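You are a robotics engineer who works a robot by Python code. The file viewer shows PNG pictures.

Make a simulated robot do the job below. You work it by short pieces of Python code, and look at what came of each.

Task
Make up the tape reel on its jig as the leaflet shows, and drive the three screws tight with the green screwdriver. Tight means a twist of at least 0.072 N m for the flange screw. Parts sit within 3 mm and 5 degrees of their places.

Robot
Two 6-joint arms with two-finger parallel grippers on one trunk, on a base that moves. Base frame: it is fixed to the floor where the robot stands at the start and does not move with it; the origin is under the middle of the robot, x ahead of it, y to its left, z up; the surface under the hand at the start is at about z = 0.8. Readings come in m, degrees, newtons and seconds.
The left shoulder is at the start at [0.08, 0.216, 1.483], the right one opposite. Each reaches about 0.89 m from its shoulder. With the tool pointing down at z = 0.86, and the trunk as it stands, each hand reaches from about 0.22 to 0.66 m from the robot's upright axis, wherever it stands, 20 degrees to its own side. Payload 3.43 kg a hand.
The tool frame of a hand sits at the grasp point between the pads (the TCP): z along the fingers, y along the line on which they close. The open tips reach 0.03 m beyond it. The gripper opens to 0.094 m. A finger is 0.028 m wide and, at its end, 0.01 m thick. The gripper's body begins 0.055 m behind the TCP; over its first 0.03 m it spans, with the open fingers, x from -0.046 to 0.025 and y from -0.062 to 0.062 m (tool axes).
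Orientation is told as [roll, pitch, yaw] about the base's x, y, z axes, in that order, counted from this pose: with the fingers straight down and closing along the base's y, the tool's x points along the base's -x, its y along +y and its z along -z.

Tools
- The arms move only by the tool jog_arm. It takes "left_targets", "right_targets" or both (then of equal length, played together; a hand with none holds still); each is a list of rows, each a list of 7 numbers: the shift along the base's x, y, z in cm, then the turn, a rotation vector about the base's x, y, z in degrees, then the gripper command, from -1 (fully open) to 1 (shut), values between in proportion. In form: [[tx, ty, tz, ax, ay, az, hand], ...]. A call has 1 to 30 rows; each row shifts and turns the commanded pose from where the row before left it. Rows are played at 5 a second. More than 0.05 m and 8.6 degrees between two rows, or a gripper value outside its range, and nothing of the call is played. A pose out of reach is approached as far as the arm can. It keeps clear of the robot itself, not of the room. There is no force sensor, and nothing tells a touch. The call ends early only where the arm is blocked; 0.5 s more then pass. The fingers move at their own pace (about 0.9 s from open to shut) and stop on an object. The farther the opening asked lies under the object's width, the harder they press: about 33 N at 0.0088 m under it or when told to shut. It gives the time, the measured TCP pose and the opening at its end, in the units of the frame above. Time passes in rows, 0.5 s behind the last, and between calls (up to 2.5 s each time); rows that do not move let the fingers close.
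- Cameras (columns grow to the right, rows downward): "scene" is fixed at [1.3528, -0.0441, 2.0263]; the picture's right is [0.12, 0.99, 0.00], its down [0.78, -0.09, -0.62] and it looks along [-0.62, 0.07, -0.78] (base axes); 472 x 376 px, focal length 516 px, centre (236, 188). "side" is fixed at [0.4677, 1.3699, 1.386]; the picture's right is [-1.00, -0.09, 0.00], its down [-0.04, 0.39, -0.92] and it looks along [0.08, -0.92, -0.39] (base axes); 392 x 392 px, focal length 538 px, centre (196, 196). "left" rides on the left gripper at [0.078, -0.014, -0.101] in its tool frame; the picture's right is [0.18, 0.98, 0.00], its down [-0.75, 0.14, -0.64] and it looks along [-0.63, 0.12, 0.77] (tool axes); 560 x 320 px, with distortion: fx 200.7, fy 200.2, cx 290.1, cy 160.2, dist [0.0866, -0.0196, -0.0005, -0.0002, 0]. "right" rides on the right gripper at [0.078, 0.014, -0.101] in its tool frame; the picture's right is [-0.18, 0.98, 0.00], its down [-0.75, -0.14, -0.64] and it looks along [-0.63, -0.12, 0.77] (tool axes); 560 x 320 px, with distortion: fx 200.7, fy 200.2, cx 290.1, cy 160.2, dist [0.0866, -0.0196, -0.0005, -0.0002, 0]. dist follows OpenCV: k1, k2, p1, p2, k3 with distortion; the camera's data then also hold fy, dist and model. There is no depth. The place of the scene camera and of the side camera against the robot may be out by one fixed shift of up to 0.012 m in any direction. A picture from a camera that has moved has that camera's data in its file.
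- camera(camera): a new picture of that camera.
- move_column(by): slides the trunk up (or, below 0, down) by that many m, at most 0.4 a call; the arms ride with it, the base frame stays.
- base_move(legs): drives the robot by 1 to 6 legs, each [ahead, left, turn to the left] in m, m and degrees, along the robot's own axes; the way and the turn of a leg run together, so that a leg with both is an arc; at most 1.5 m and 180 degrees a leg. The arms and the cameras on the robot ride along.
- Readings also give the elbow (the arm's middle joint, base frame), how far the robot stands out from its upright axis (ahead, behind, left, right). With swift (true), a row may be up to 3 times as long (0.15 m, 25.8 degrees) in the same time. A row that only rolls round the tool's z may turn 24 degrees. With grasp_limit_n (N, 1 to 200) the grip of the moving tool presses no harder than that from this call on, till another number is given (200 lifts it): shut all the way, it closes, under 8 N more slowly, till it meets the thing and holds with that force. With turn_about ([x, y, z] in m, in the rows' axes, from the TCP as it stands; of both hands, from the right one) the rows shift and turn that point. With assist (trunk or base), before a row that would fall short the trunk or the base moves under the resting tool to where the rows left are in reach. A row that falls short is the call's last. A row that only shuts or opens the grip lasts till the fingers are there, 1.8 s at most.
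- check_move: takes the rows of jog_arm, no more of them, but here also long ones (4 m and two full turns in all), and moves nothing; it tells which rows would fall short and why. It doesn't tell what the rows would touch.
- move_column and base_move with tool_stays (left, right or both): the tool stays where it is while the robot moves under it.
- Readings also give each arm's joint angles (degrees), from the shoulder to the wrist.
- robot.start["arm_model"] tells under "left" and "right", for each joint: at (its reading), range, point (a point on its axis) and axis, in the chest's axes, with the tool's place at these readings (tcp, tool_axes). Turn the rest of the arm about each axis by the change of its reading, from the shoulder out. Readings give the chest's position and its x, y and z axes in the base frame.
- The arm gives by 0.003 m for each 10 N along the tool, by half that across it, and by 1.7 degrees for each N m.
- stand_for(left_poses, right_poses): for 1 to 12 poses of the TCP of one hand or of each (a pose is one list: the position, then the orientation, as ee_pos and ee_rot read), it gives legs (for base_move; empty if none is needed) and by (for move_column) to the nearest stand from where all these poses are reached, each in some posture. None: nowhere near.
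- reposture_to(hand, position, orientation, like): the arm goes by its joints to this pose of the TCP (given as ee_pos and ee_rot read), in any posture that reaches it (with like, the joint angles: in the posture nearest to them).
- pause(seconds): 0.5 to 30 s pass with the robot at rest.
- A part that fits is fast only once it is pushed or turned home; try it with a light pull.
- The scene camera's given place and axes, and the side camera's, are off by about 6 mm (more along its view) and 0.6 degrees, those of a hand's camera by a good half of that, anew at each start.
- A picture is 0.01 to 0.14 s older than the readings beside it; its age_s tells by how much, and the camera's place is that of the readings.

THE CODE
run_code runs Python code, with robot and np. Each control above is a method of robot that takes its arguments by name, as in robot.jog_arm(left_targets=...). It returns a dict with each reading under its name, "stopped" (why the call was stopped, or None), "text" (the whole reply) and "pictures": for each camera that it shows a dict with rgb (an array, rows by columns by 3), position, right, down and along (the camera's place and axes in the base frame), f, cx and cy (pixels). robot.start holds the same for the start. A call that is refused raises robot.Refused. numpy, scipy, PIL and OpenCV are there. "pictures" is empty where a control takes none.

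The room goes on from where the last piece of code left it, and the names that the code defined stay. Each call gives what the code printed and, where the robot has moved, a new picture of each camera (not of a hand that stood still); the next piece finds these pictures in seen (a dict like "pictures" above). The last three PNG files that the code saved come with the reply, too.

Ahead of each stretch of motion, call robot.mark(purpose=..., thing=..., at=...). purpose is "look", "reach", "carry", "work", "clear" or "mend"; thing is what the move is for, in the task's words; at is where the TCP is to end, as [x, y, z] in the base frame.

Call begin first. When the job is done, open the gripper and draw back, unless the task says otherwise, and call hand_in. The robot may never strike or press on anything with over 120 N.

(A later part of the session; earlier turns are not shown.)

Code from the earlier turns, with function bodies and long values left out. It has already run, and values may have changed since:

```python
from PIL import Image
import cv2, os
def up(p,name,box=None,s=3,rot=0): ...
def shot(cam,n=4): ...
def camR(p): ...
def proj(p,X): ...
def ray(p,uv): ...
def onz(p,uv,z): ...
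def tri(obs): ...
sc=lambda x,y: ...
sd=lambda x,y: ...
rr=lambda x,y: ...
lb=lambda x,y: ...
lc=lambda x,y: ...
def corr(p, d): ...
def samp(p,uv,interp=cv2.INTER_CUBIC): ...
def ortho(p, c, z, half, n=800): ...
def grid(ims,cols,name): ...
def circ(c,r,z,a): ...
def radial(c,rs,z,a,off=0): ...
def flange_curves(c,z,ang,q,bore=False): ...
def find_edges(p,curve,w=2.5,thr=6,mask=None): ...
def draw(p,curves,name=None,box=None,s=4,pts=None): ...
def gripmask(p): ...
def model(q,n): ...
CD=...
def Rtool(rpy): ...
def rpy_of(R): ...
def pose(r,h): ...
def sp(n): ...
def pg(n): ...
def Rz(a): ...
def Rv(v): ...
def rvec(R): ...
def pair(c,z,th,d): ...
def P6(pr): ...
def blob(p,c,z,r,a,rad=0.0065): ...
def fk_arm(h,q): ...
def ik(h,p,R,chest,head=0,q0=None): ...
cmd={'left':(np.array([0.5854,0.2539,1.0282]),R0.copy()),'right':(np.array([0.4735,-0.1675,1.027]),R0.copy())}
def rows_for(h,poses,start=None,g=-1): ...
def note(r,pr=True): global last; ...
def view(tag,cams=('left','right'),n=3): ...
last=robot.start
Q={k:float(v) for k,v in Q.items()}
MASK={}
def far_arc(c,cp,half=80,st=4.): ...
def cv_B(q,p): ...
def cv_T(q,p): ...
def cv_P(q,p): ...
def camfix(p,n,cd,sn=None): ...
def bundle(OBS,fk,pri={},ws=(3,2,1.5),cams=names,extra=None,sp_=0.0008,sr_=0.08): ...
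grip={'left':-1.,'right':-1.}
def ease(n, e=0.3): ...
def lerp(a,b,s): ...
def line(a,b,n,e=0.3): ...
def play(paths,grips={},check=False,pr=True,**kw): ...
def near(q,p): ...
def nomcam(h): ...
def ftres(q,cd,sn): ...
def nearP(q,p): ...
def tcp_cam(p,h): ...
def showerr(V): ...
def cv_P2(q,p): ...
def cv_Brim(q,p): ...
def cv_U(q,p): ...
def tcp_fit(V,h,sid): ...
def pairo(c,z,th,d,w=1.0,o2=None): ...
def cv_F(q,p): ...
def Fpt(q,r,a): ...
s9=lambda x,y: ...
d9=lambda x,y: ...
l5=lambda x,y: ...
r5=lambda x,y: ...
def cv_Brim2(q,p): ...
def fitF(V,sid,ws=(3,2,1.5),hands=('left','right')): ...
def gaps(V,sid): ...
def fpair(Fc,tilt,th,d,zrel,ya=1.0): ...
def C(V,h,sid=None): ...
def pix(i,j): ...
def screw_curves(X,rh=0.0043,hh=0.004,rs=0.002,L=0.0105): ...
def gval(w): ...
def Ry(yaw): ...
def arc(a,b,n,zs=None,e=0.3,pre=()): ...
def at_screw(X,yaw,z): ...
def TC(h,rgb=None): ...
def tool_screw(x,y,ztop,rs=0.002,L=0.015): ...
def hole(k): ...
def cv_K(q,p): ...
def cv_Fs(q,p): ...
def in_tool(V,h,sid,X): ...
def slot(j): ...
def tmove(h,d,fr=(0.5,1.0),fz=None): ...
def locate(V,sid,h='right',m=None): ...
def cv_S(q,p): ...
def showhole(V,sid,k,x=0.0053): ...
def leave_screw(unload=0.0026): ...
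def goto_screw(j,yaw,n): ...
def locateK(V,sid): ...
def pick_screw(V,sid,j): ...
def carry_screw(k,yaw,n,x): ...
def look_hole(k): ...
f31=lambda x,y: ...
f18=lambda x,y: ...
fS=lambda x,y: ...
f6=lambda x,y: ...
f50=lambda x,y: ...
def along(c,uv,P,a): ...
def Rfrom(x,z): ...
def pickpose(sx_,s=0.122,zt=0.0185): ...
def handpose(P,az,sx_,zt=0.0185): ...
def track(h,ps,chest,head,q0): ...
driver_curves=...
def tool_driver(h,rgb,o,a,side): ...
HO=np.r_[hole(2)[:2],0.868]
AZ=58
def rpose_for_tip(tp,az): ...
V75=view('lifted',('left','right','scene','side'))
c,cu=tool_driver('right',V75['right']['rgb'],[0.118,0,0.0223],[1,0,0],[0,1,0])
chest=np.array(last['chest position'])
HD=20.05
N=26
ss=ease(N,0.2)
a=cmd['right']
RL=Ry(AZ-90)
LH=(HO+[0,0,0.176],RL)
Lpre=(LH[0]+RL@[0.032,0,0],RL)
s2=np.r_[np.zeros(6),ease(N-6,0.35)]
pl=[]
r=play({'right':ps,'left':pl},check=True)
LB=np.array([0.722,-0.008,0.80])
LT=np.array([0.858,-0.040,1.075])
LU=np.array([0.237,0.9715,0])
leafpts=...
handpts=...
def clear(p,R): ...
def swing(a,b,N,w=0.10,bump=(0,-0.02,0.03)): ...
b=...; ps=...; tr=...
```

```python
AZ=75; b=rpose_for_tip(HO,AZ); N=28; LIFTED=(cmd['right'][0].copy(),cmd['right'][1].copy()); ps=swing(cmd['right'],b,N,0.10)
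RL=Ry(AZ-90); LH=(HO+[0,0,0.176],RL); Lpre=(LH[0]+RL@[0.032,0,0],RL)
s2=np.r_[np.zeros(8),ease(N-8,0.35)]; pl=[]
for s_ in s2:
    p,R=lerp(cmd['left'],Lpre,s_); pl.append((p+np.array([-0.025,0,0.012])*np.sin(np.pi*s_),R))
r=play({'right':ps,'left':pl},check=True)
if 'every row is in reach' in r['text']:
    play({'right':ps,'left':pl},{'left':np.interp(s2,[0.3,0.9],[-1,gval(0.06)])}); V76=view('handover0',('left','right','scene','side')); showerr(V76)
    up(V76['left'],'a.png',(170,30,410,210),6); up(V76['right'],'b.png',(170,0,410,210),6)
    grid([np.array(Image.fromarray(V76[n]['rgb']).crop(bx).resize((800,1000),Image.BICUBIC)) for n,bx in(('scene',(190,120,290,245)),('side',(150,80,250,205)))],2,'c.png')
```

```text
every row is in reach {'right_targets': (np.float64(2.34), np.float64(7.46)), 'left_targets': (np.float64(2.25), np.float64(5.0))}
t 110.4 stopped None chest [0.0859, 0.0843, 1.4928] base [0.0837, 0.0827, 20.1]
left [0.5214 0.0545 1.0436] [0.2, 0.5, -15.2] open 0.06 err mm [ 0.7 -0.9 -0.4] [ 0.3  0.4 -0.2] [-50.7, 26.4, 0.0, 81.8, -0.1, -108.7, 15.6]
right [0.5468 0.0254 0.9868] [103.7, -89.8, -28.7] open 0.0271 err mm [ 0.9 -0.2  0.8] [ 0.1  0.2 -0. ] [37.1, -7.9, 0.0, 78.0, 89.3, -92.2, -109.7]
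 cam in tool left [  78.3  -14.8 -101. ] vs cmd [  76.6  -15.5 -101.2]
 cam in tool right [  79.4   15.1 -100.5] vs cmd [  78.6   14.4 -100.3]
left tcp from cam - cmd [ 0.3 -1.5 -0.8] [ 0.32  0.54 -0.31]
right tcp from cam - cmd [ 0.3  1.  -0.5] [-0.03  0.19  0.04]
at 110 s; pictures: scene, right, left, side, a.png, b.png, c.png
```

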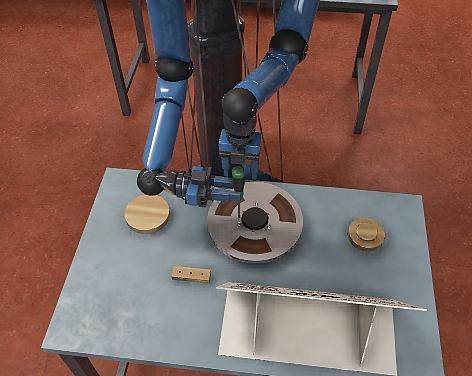

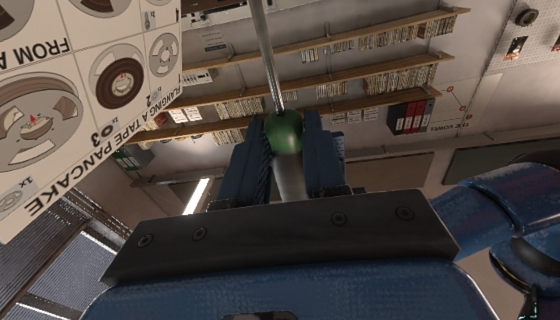

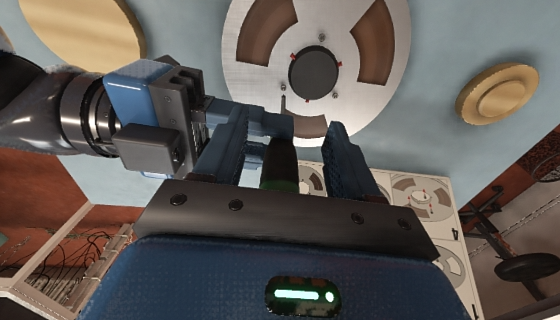

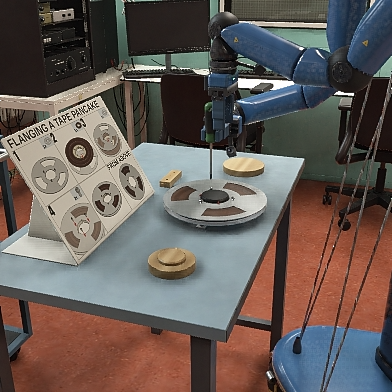

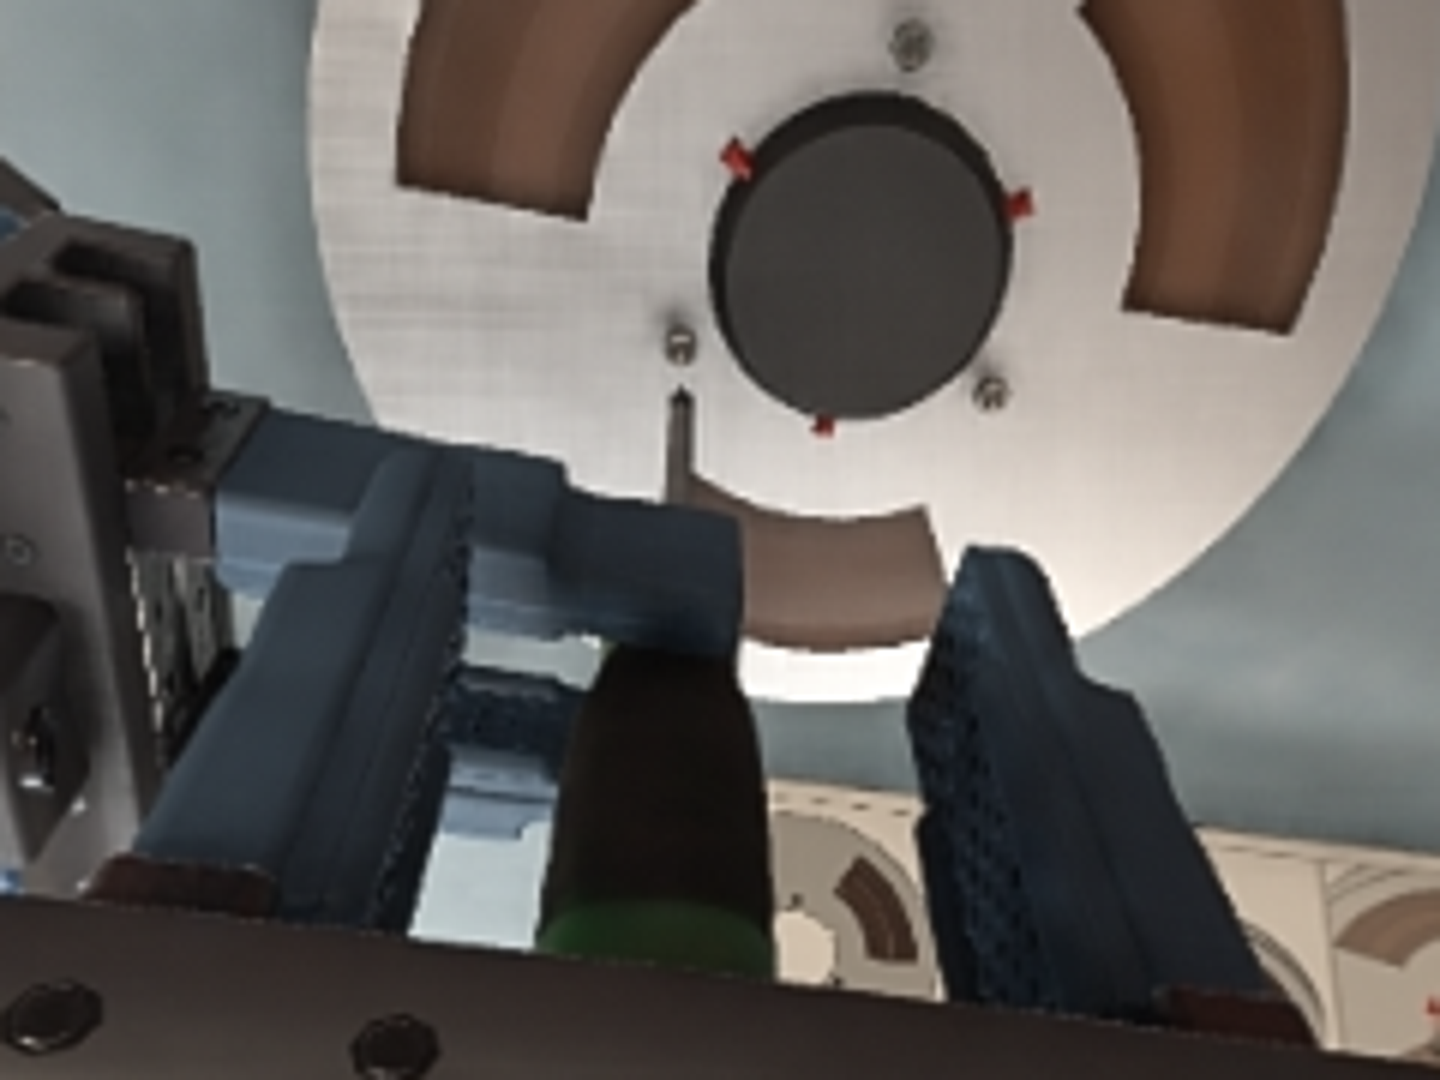

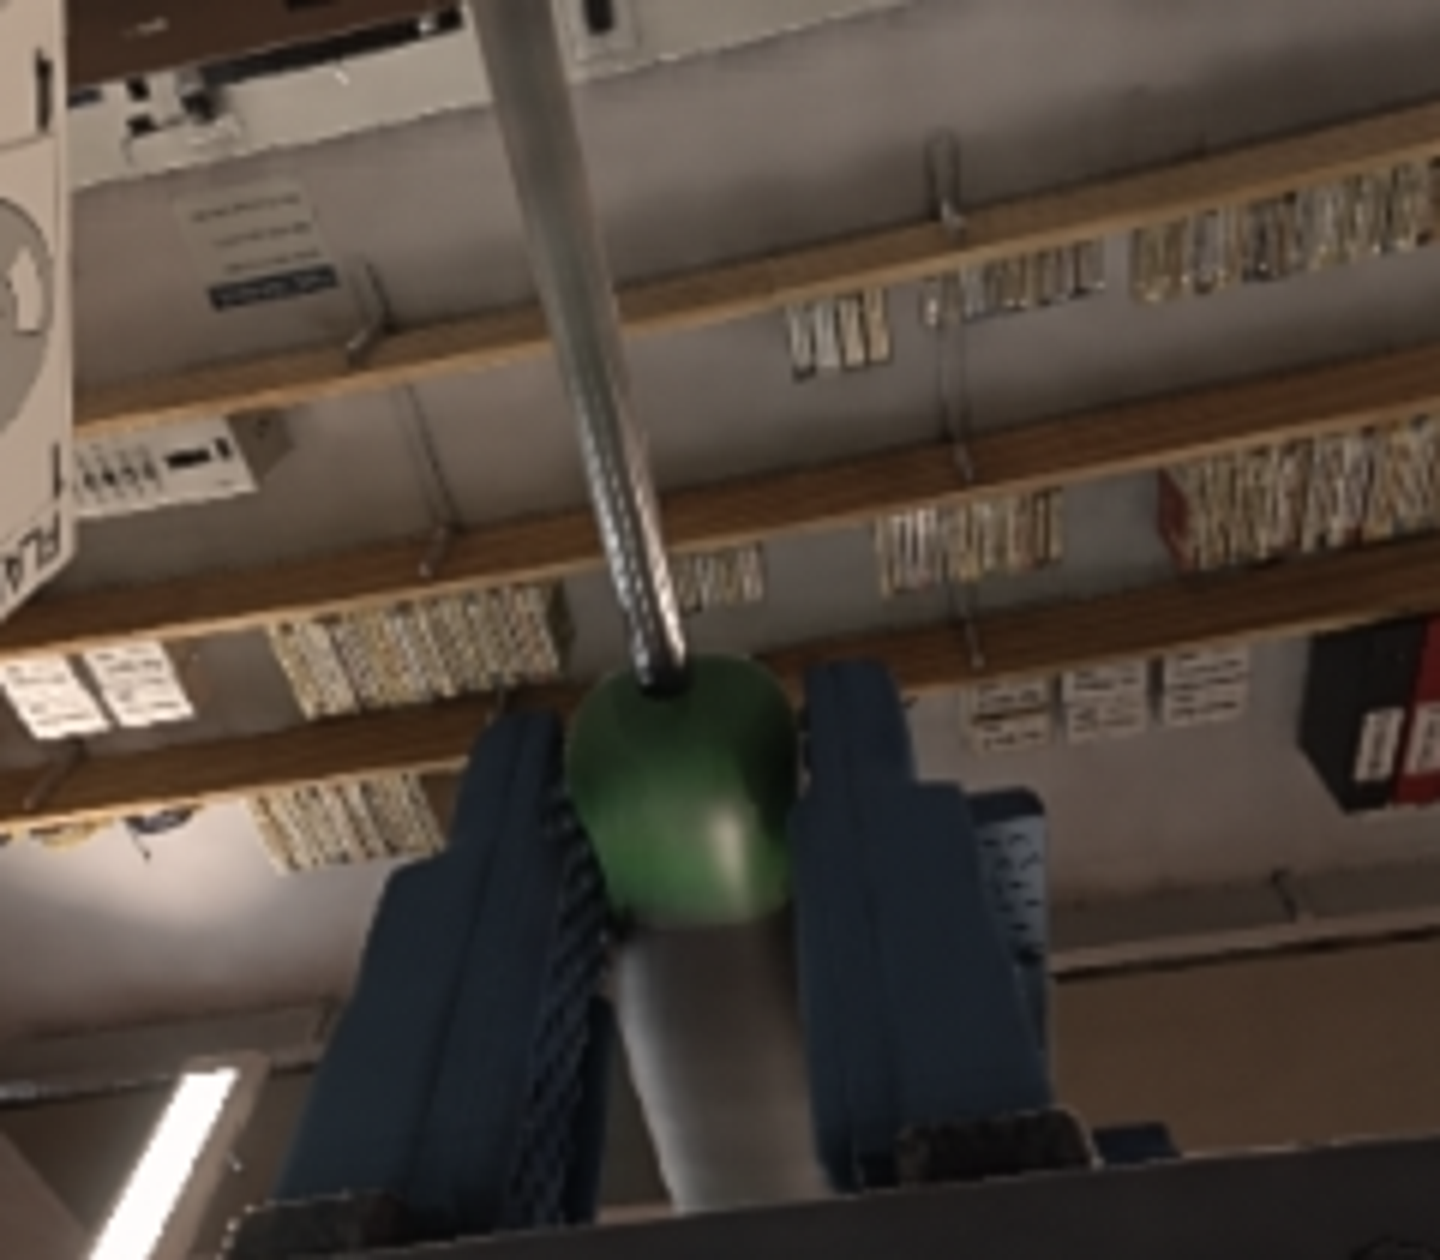

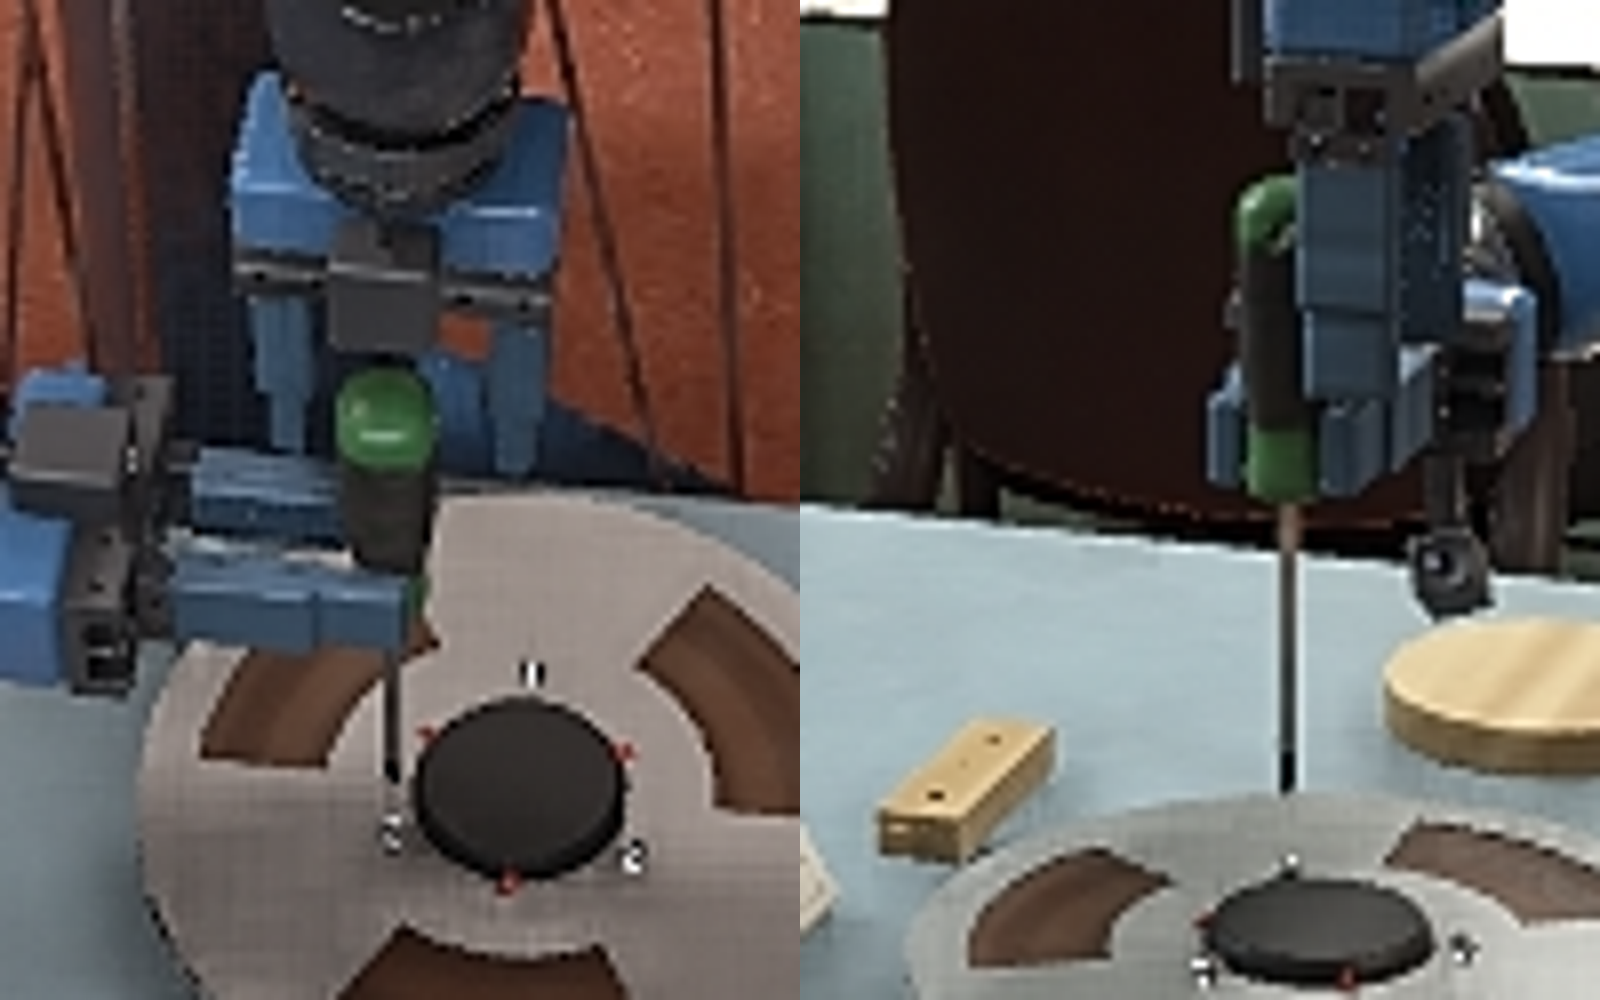

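```python
V=V76
up(V['left'],'l.png',None,2.5); up(V['right'],'r.png',None,2.5)
a=Image.fromarray(V['side']['rgb']).resize((784,784),Image.BICUBIC); b=Image.fromarray(V['scene']['rgb']).resize((944,752),Image.BICUBIC)
im=Image.new('RGB',(784+944,784)); im.paste(a,(0,0)); im.paste(b,(784,0)); im.save('ss.png')
```

```text
at 110 s; pictures: l.png, r.png, ss.png
```

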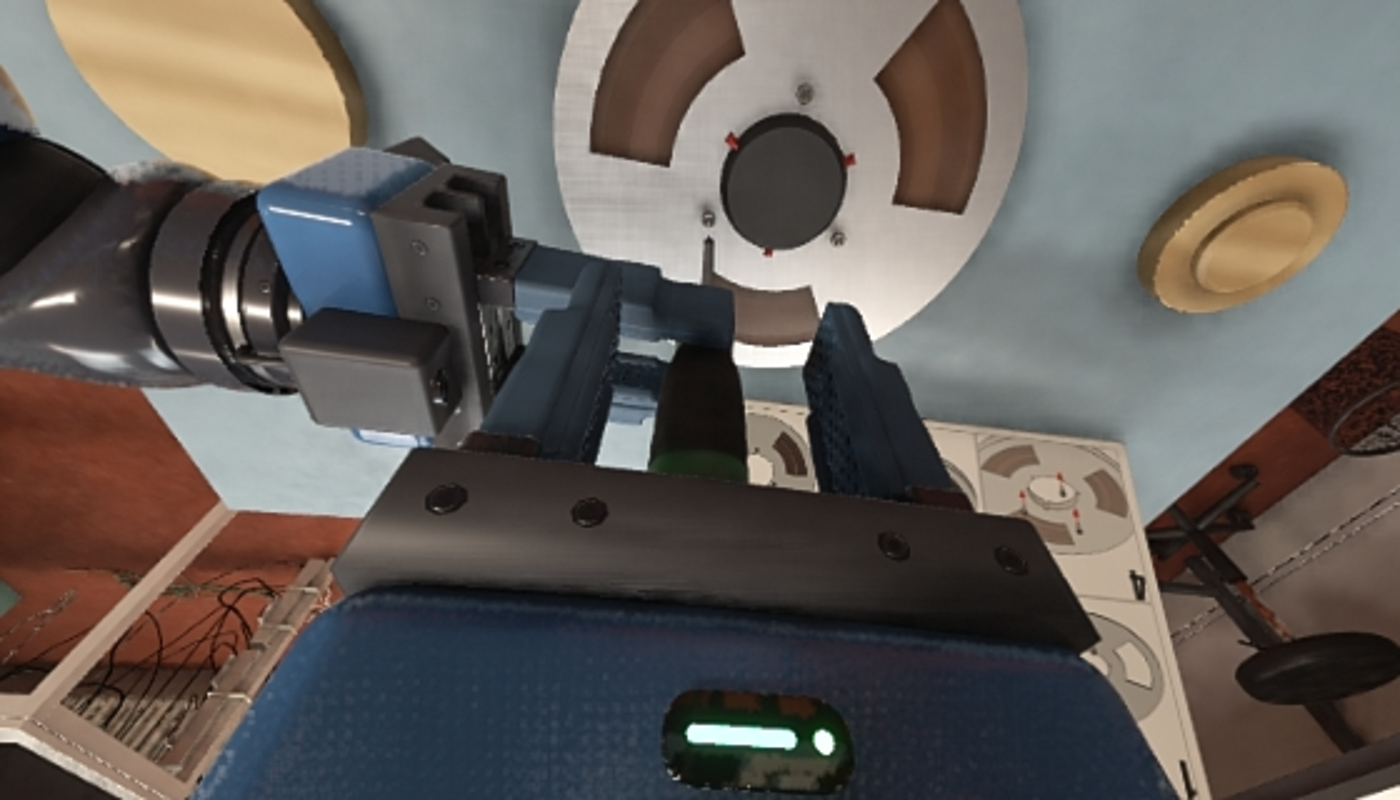

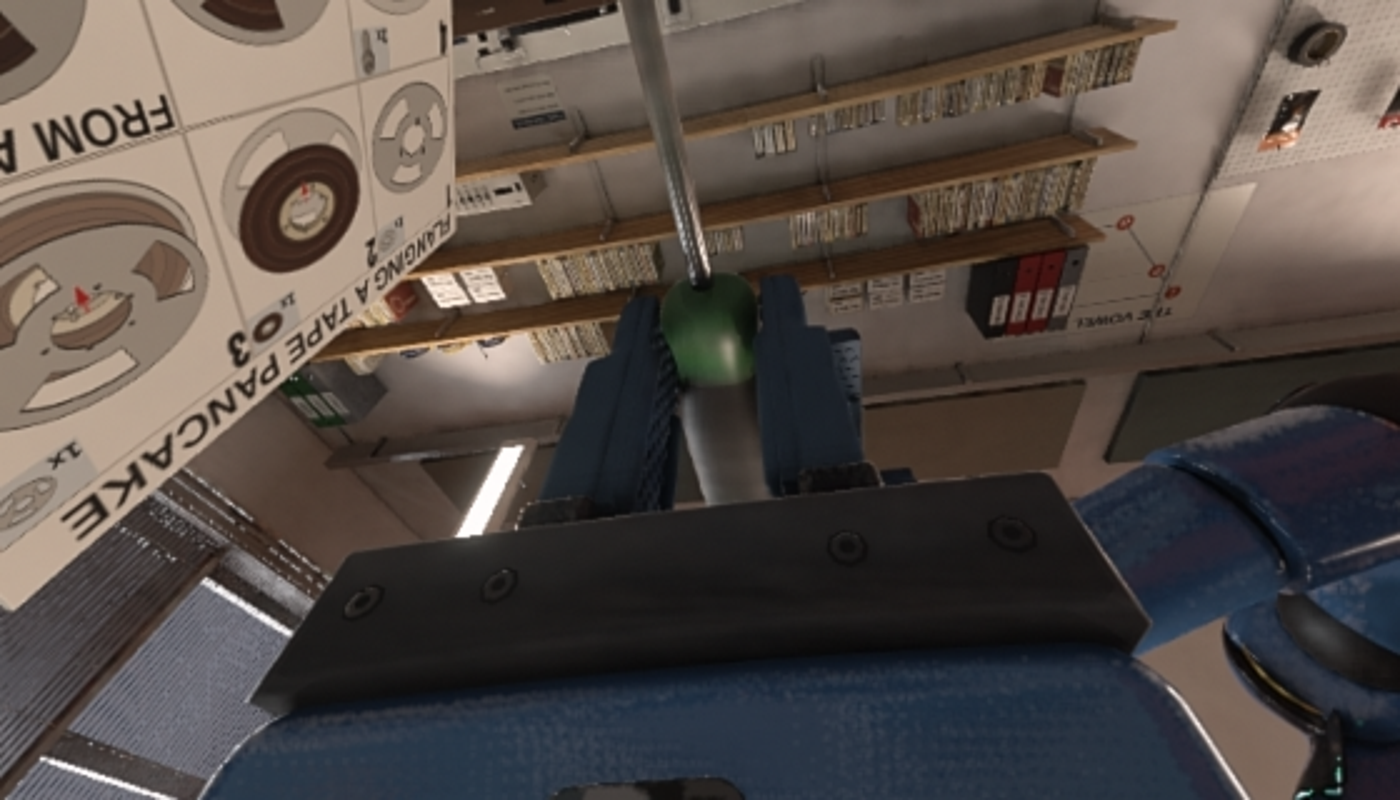

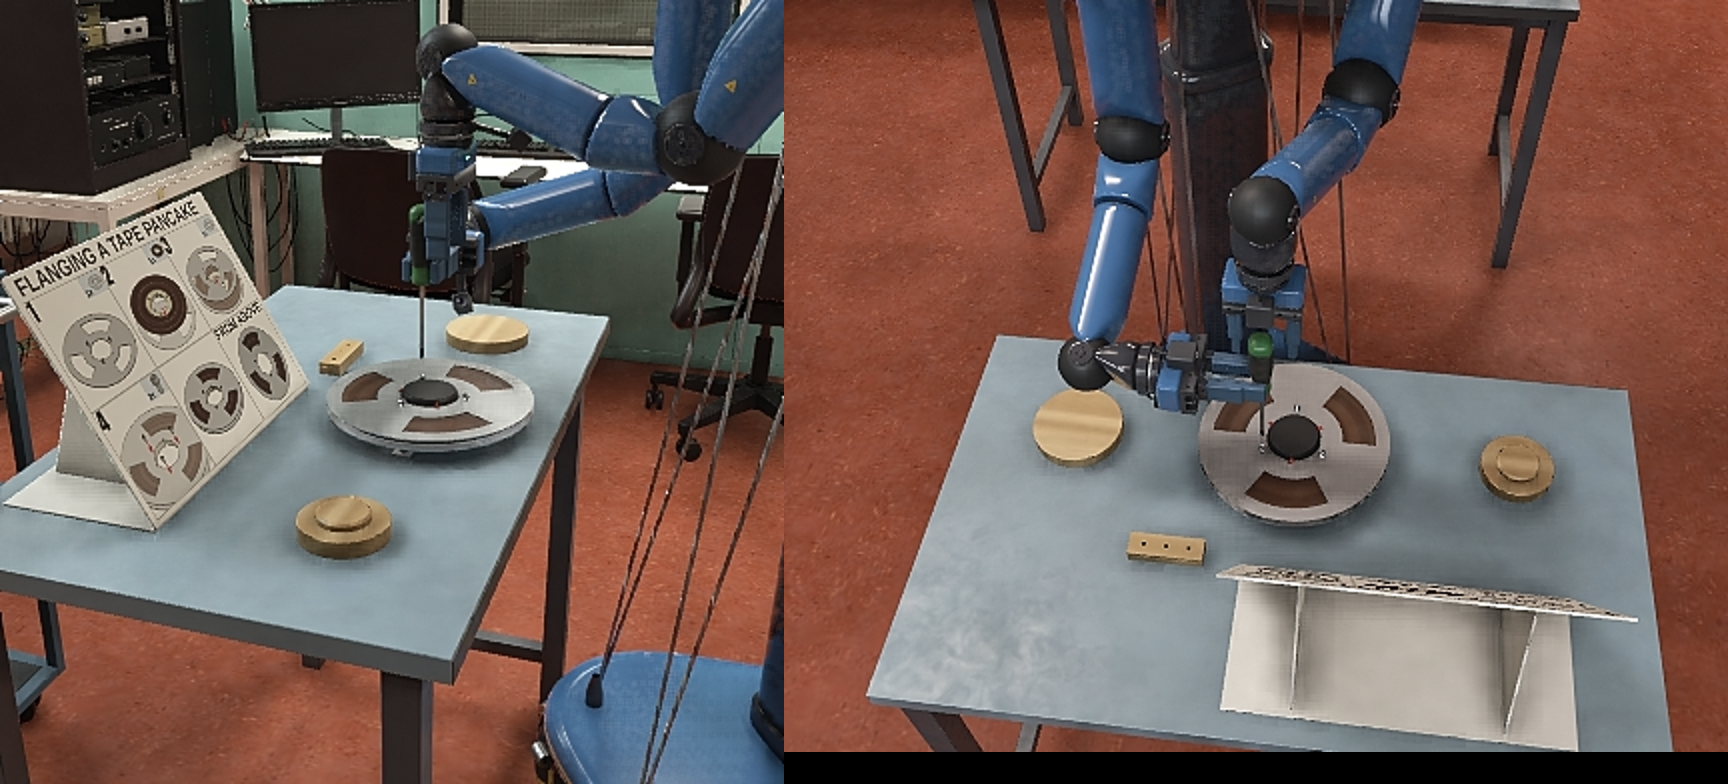

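```python
V=V76
print(MASK['left'].shape, MASK['left'].dtype, MASK['left'].mean())
m=np.zeros((320,560),bool)
poly=np.array([[200,0],[430,0],[430,130],[352,140],[345,118],[322,118],[320,150],[297,150],[297,112],[270,104],[235,95],[215,90],[200,60]],np.int32)
mm=np.zeros((320,560),np.uint8); cv2.fillPoly(mm,[poly],1); 
Image.fromarray((np.concatenate([MASK['left'],mm>0],1)*255).astype(np.uint8)).save('m.png')
showerr(V)
```

```text
(320, 560) bool 0.31376674107142855
left tcp from cam - cmd [ 0.3 -1.5 -0.8] [ 0.32  0.54 -0.31]
right tcp from cam - cmd [ 0.3  1.  -0.5] [-0.03  0.19  0.04]
at 110 s; pictures: m.png
```

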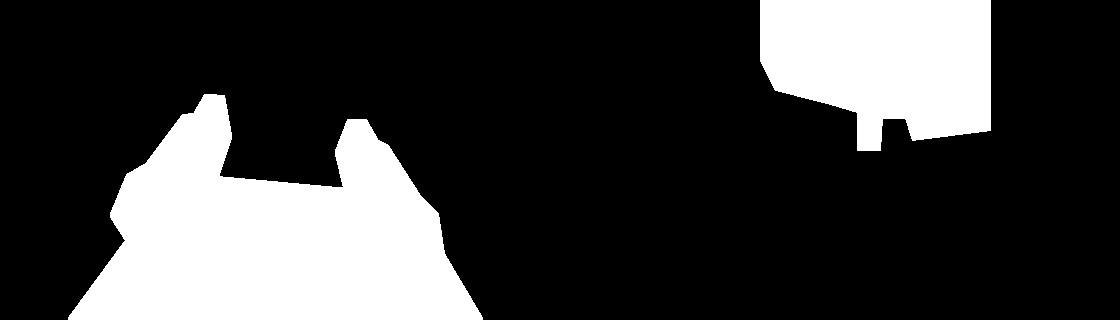

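```python
m76=~(mm>0); m76[85:115,278:290]=True
locate(V,80,'left',m76)
p,R=tcp_fit(V,'left',80); print('left fit - cmd',((p-cmd['left'][0])*1000).round(1),rvec(R@cmd['left'][1].T).round(2))
cL=C(V,'left',80)
pr_,Rr=tcp_cam(V['right'],'right')
tp=pr_+Rr@[0.118,0,0.0223]; ax=Rr[:,0]
print(tp,ax)
def dc(c,tp,ax):
    v=tp-ax*0.15-c['position']; s=np.cross(ax,v); s/=np.linalg.norm(s); return driver_curves(tp,ax,s)
draw(cL,dc(cL,tp,ax)+cv_Fs(Q,cL),'l.png',(220,50,380,210),7)
cS=corr(V['side'],CD['side']); cC=corr(V['scene'],CD['scene'])
a=draw(cS,dc(cS,tp,ax),None,(180,90,250,210),8); b=draw(cC,dc(cC,tp,ax),None,(205,140,275,260),8)
Image.fromarray(np.concatenate([a,b],1)).save('ss.png')
```

```text
SN [ 0.8  1.4 -0. ] [ 0.02 -0.01  0.08]
left fit - cmd [ 1.1  0.1 -0.8] [ 0.34  0.53 -0.23]
[0.5516 0.048  0.8675] [-0.0034 -0.0005 -1.    ]
at 110 s; pictures: l.png, ss.png
```

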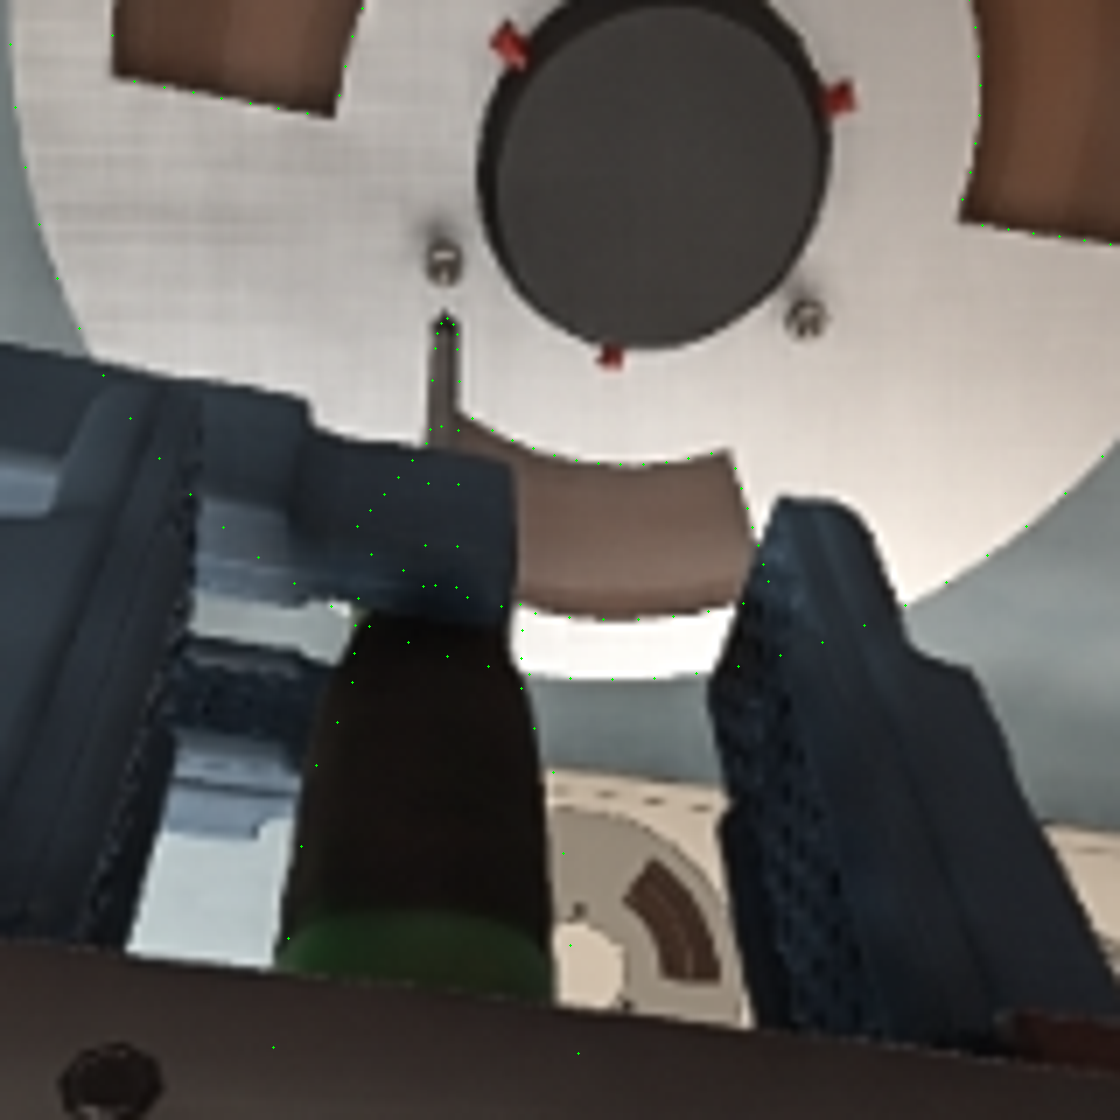

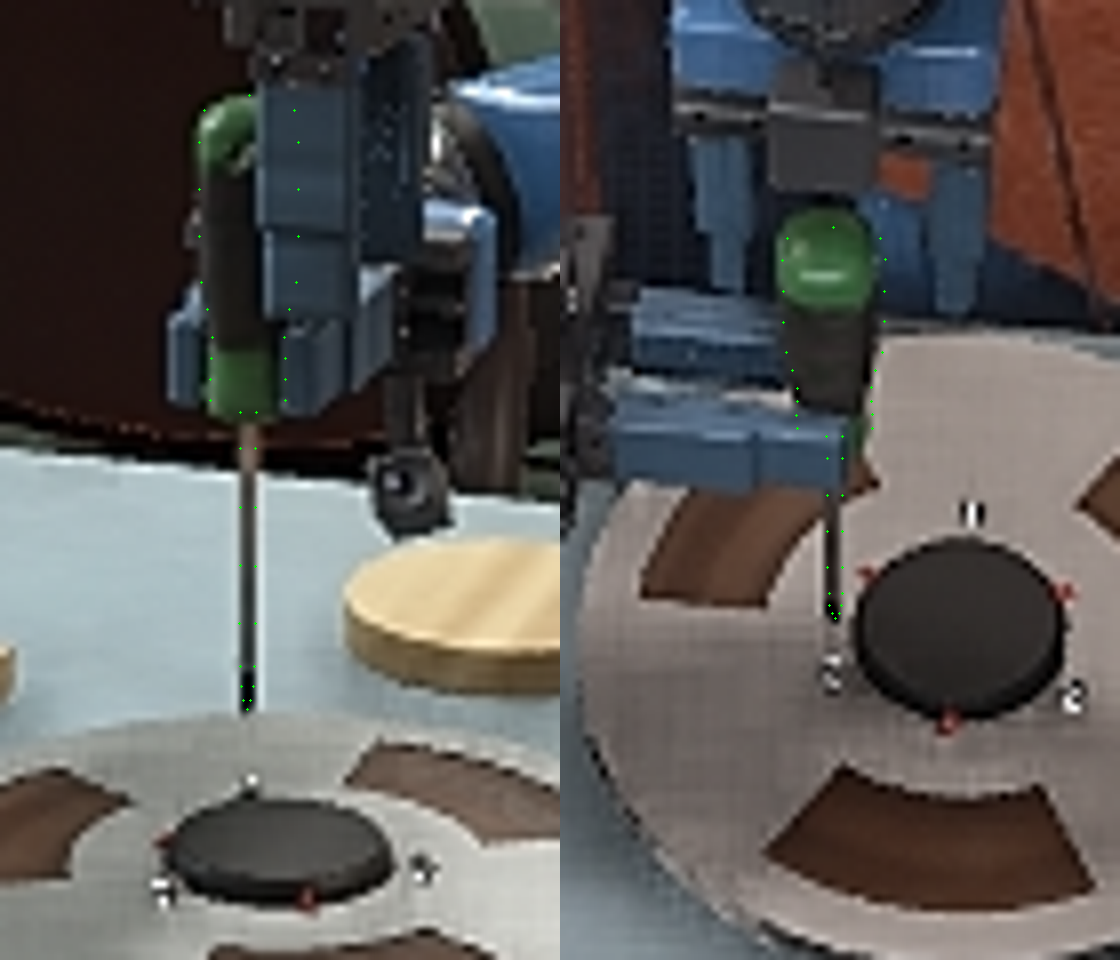

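```python
V=view('77',('left','right','scene','side'),8); V77=V
locate(V,81,'left',m76)
cL=C(V,'left',81); cR=C(V,'right'); cS=corr(V['side'],CD['side']); cC=corr(V['scene'],CD['scene'])
def strip(c,tp,ax,s0=-0.01,s1=0.215,w=0.025,k=4000):
    v=tp-ax*0.1-c['position']; sd=np.cross(ax,v); sd/=np.linalg.norm(sd)
    S=np.arange(s1,s0,-1/k); W=np.arange(-w,w,1/k)
    X=tp[None,None]-ax*S[:,None,None]+sd*W[None,:,None]
    uv=proj(c,X).astype(np.float32)-0.5
    im=cv2.remap(c['rgb'],uv[...,0],uv[...,1],cv2.INTER_CUBIC)
    return im,S,W,sd
ims=[]
for c in (cL,cR,cS,cC):
    im,S,W,sd=strip(c,tp,ax); print(sd.round(2))
    im=(255*(im/255.)**0.6).astype(np.uint8)
    for w_ in(-0.015,0,0.015): im[::6,int(round((w_+0.025)*4000))]=(0,255,0)
    for s_ in np.arange(0,0.21,0.02): im[int(round((0.215-s_)*4000)),:8]=(255,255,0)
    ims.append(im)
Image.fromarray(np.concatenate(ims,1)).resize((1280,1440),Image.BICUBIC).save('st.png')
```

```text
cam in tool left [  78.3  -14.8 -101. ] vs cmd [  76.6  -15.5 -101.2]
 cam in tool right [  79.4   15.1 -100.5] vs cmd [  78.6   14.4 -100.3]
SN [ 0.8  1.4 -0. ] [ 0.02 -0.01  0.08]
[-0.13 -0.99  0.  ]
[ 0.92 -0.39 -0.  ]
[-1.   -0.06  0.  ]
[ 0.12  0.99 -0.  ]
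at 110 s; pictures: st.png
```

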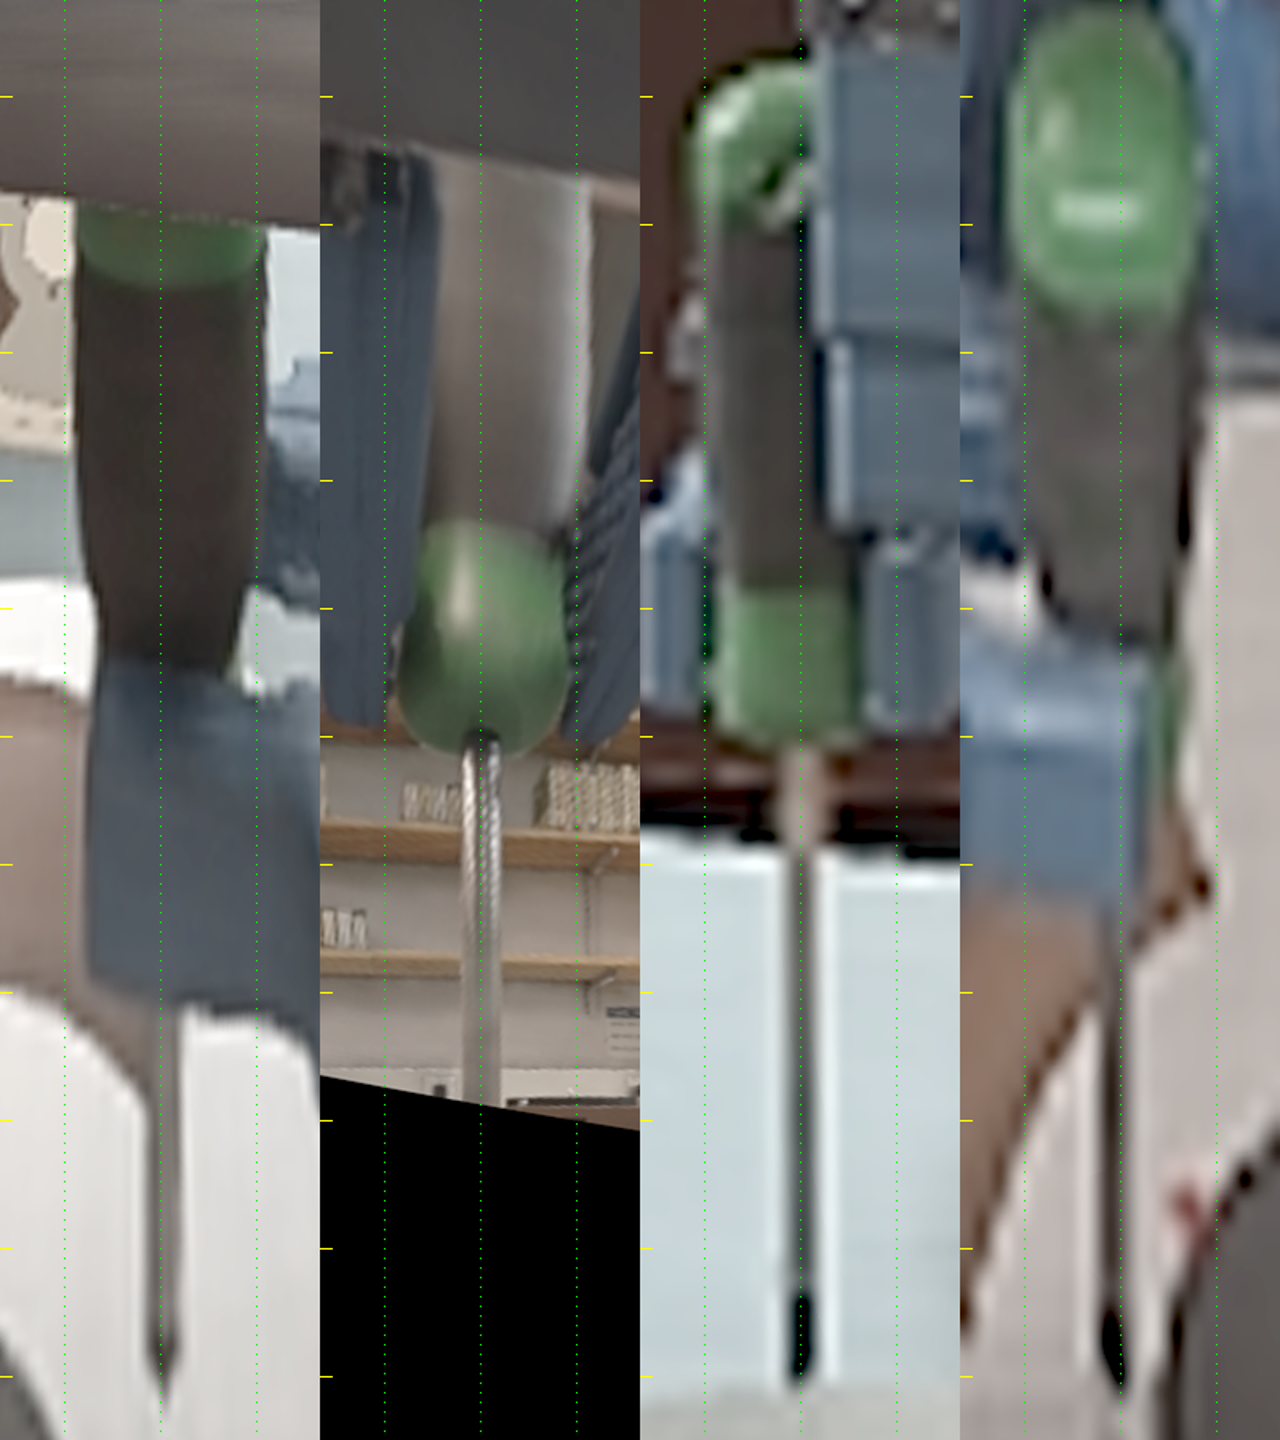

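```python
LH=(np.array([0.552,0.0462,1.043]),Ry(-15))
robot.mark(purpose='reach',thing='green screwdriver',at=[float(v) for v in LH[0]])
ps=line(cmd['left'],LH,5,0.35)
r=play({'left':ps},{'left':list(np.linspace(grip['left'],gval(0.044),6)[1:])})
V=view('78',('left','side','scene'),6); V78=V; showerr(V)
up(V['left'],'l.png',(190,20,410,220),5)
```

```text
t 111.9 stopped None chest [0.086, 0.0842, 1.4928] base [0.0837, 0.0827, 20.1]
left [0.5521 0.045  1.0449] [0.3, 0.3, -15.1] open 0.0442 err mm [ 0.1 -1.2  1.9] [ 0.4  0.2 -0.1] [-49.9, 31.6, 0.0, 73.2, -0.3, -105.0, 14.8]
right [0.5469 0.0253 0.9868] [102.2, -89.8, -27.3] open 0.0271 err mm [ 1.  -0.3  0.8] [ 0.1  0.2 -0.1] [37.2, -7.9, 0.0, 78.0, 89.3, -92.2, -109.7]
 cam in tool left [ 79.  -13.3 -98.6] vs cmd [  78.1  -14.8 -100.8]
left tcp from cam - cmd [-0.4 -0.1 -0.8] [ 0.38  0.25 -0.18]
at 112 s; pictures: scene, left, side, l.png
```

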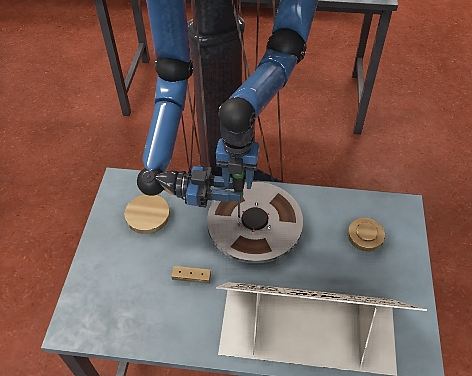

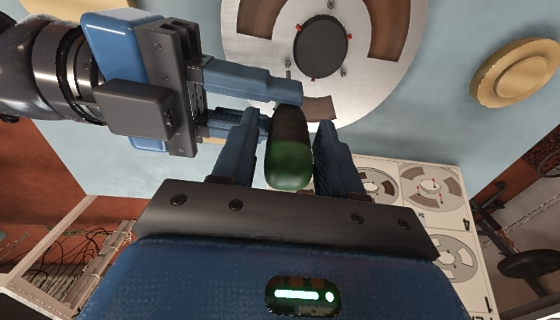

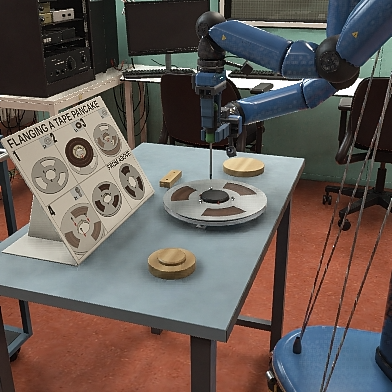

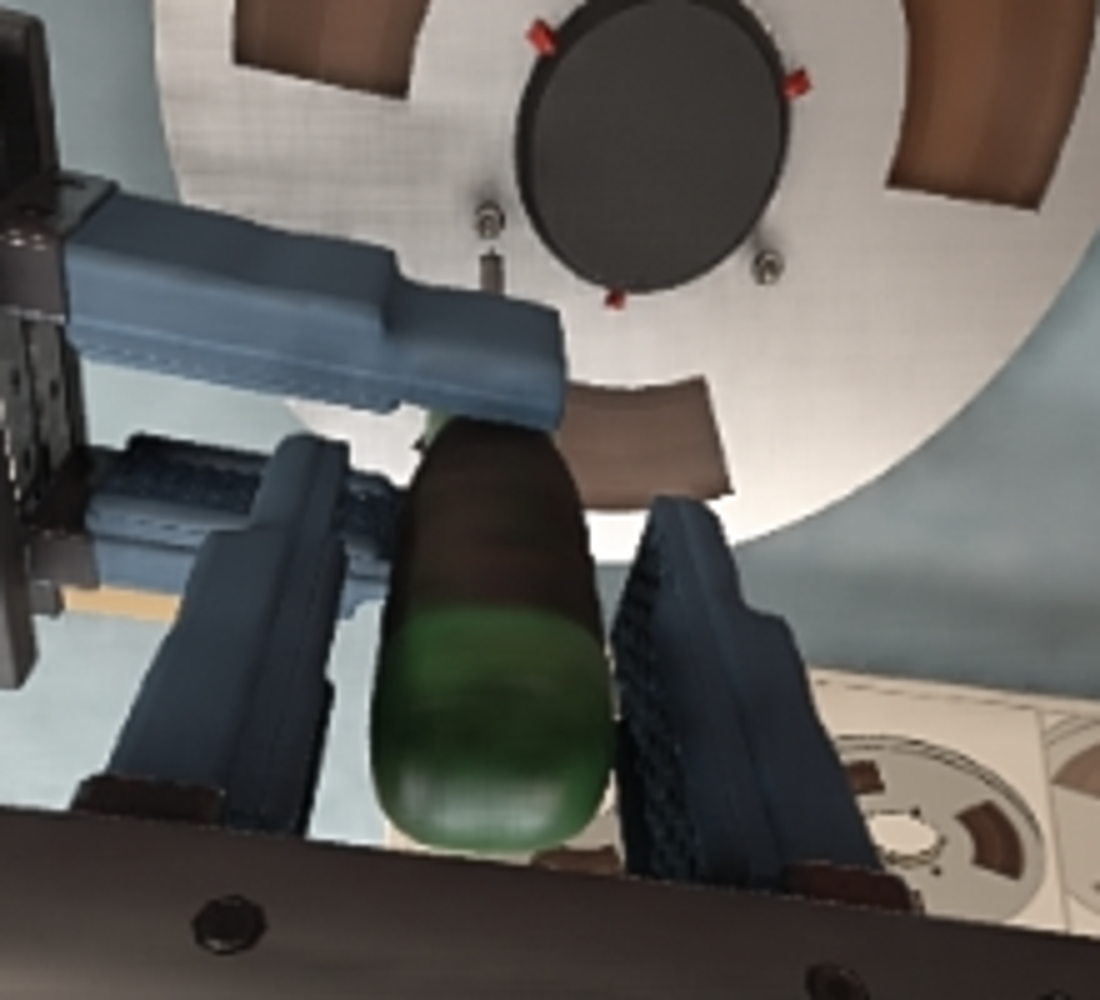

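```python
mm=np.zeros((320,560),np.uint8); cv2.fillPoly(mm,[np.array([[205,0],[440,0],[440,125],[338,128],[334,117],[318,117],[314,136],[305,136],[305,78],[272,66],[226,55],[205,50]],np.int32)],1)
m78=~(mm>0)
locate(V,82,'left',m78)
p,R=tcp_fit(V,'left',82); print('left fit - cmd',((p-cmd['left'][0])*1000).round(1),rvec(R@cmd['left'][1].T).round(2))
tp=np.array([0.5516,0.0475,0.866]); ax=np.array([-0.0084,0.0067,-1]); ax/=np.linalg.norm(ax)
print('tip in tool',((tp-p)@R*1000).round(1),'handle',((tp-ax*0.176-p)@R*1000).round(1))
cL2=C(V,'left',82)
ims=[]
for c in (cL,cL2):
    im,S,W,sd=strip(c,tp,ax,s1=0.225); print(sd.round(2))
    im=(255*(im/255.)**0.6).astype(np.uint8)
    for w_ in(-0.015,0,0.015): im[::6,int(round((w_+0.025)*4000))]=(0,255,0)
    for s_ in np.arange(0,0.21,0.02): im[int(round((0.225-s_)*4000)),:8]=(255,255,0)
    ims.append(im)
cS2=corr(V['side'],CD['side'])
for c in (cS2,corr(V['scene'],CD['scene'])):
    im,S,W,sd=strip(c,tp,ax,s1=0.225)
    im=(255*(im/255.)**0.6).astype(np.uint8)
    for w_ in(-0.015,0,0.015): im[::6,int(round((w_+0.025)*4000))]=(0,255,0)
    ims.append(im)
a=np.concatenate(ims,1); Image.fromarray(a).resize((int(a.shape[1]*1.5),int(a.shape[0]*1.5)),Image.BICUBIC).save('st.png')
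```

```text
SN [ 1.3 -0.3  1.2] [-0.02 -0.04  0.03]
left fit - cmd [ 1.  -0.4  0.5] [ 0.37  0.2  -0.15]
tip in tool [  0.9   0.4 177.5] handle [0.  0.6 1.5]
[-0.15 -0.99 -0.01]
[-0.08 -1.   -0.01]
at 112 s; pictures: st.png
```

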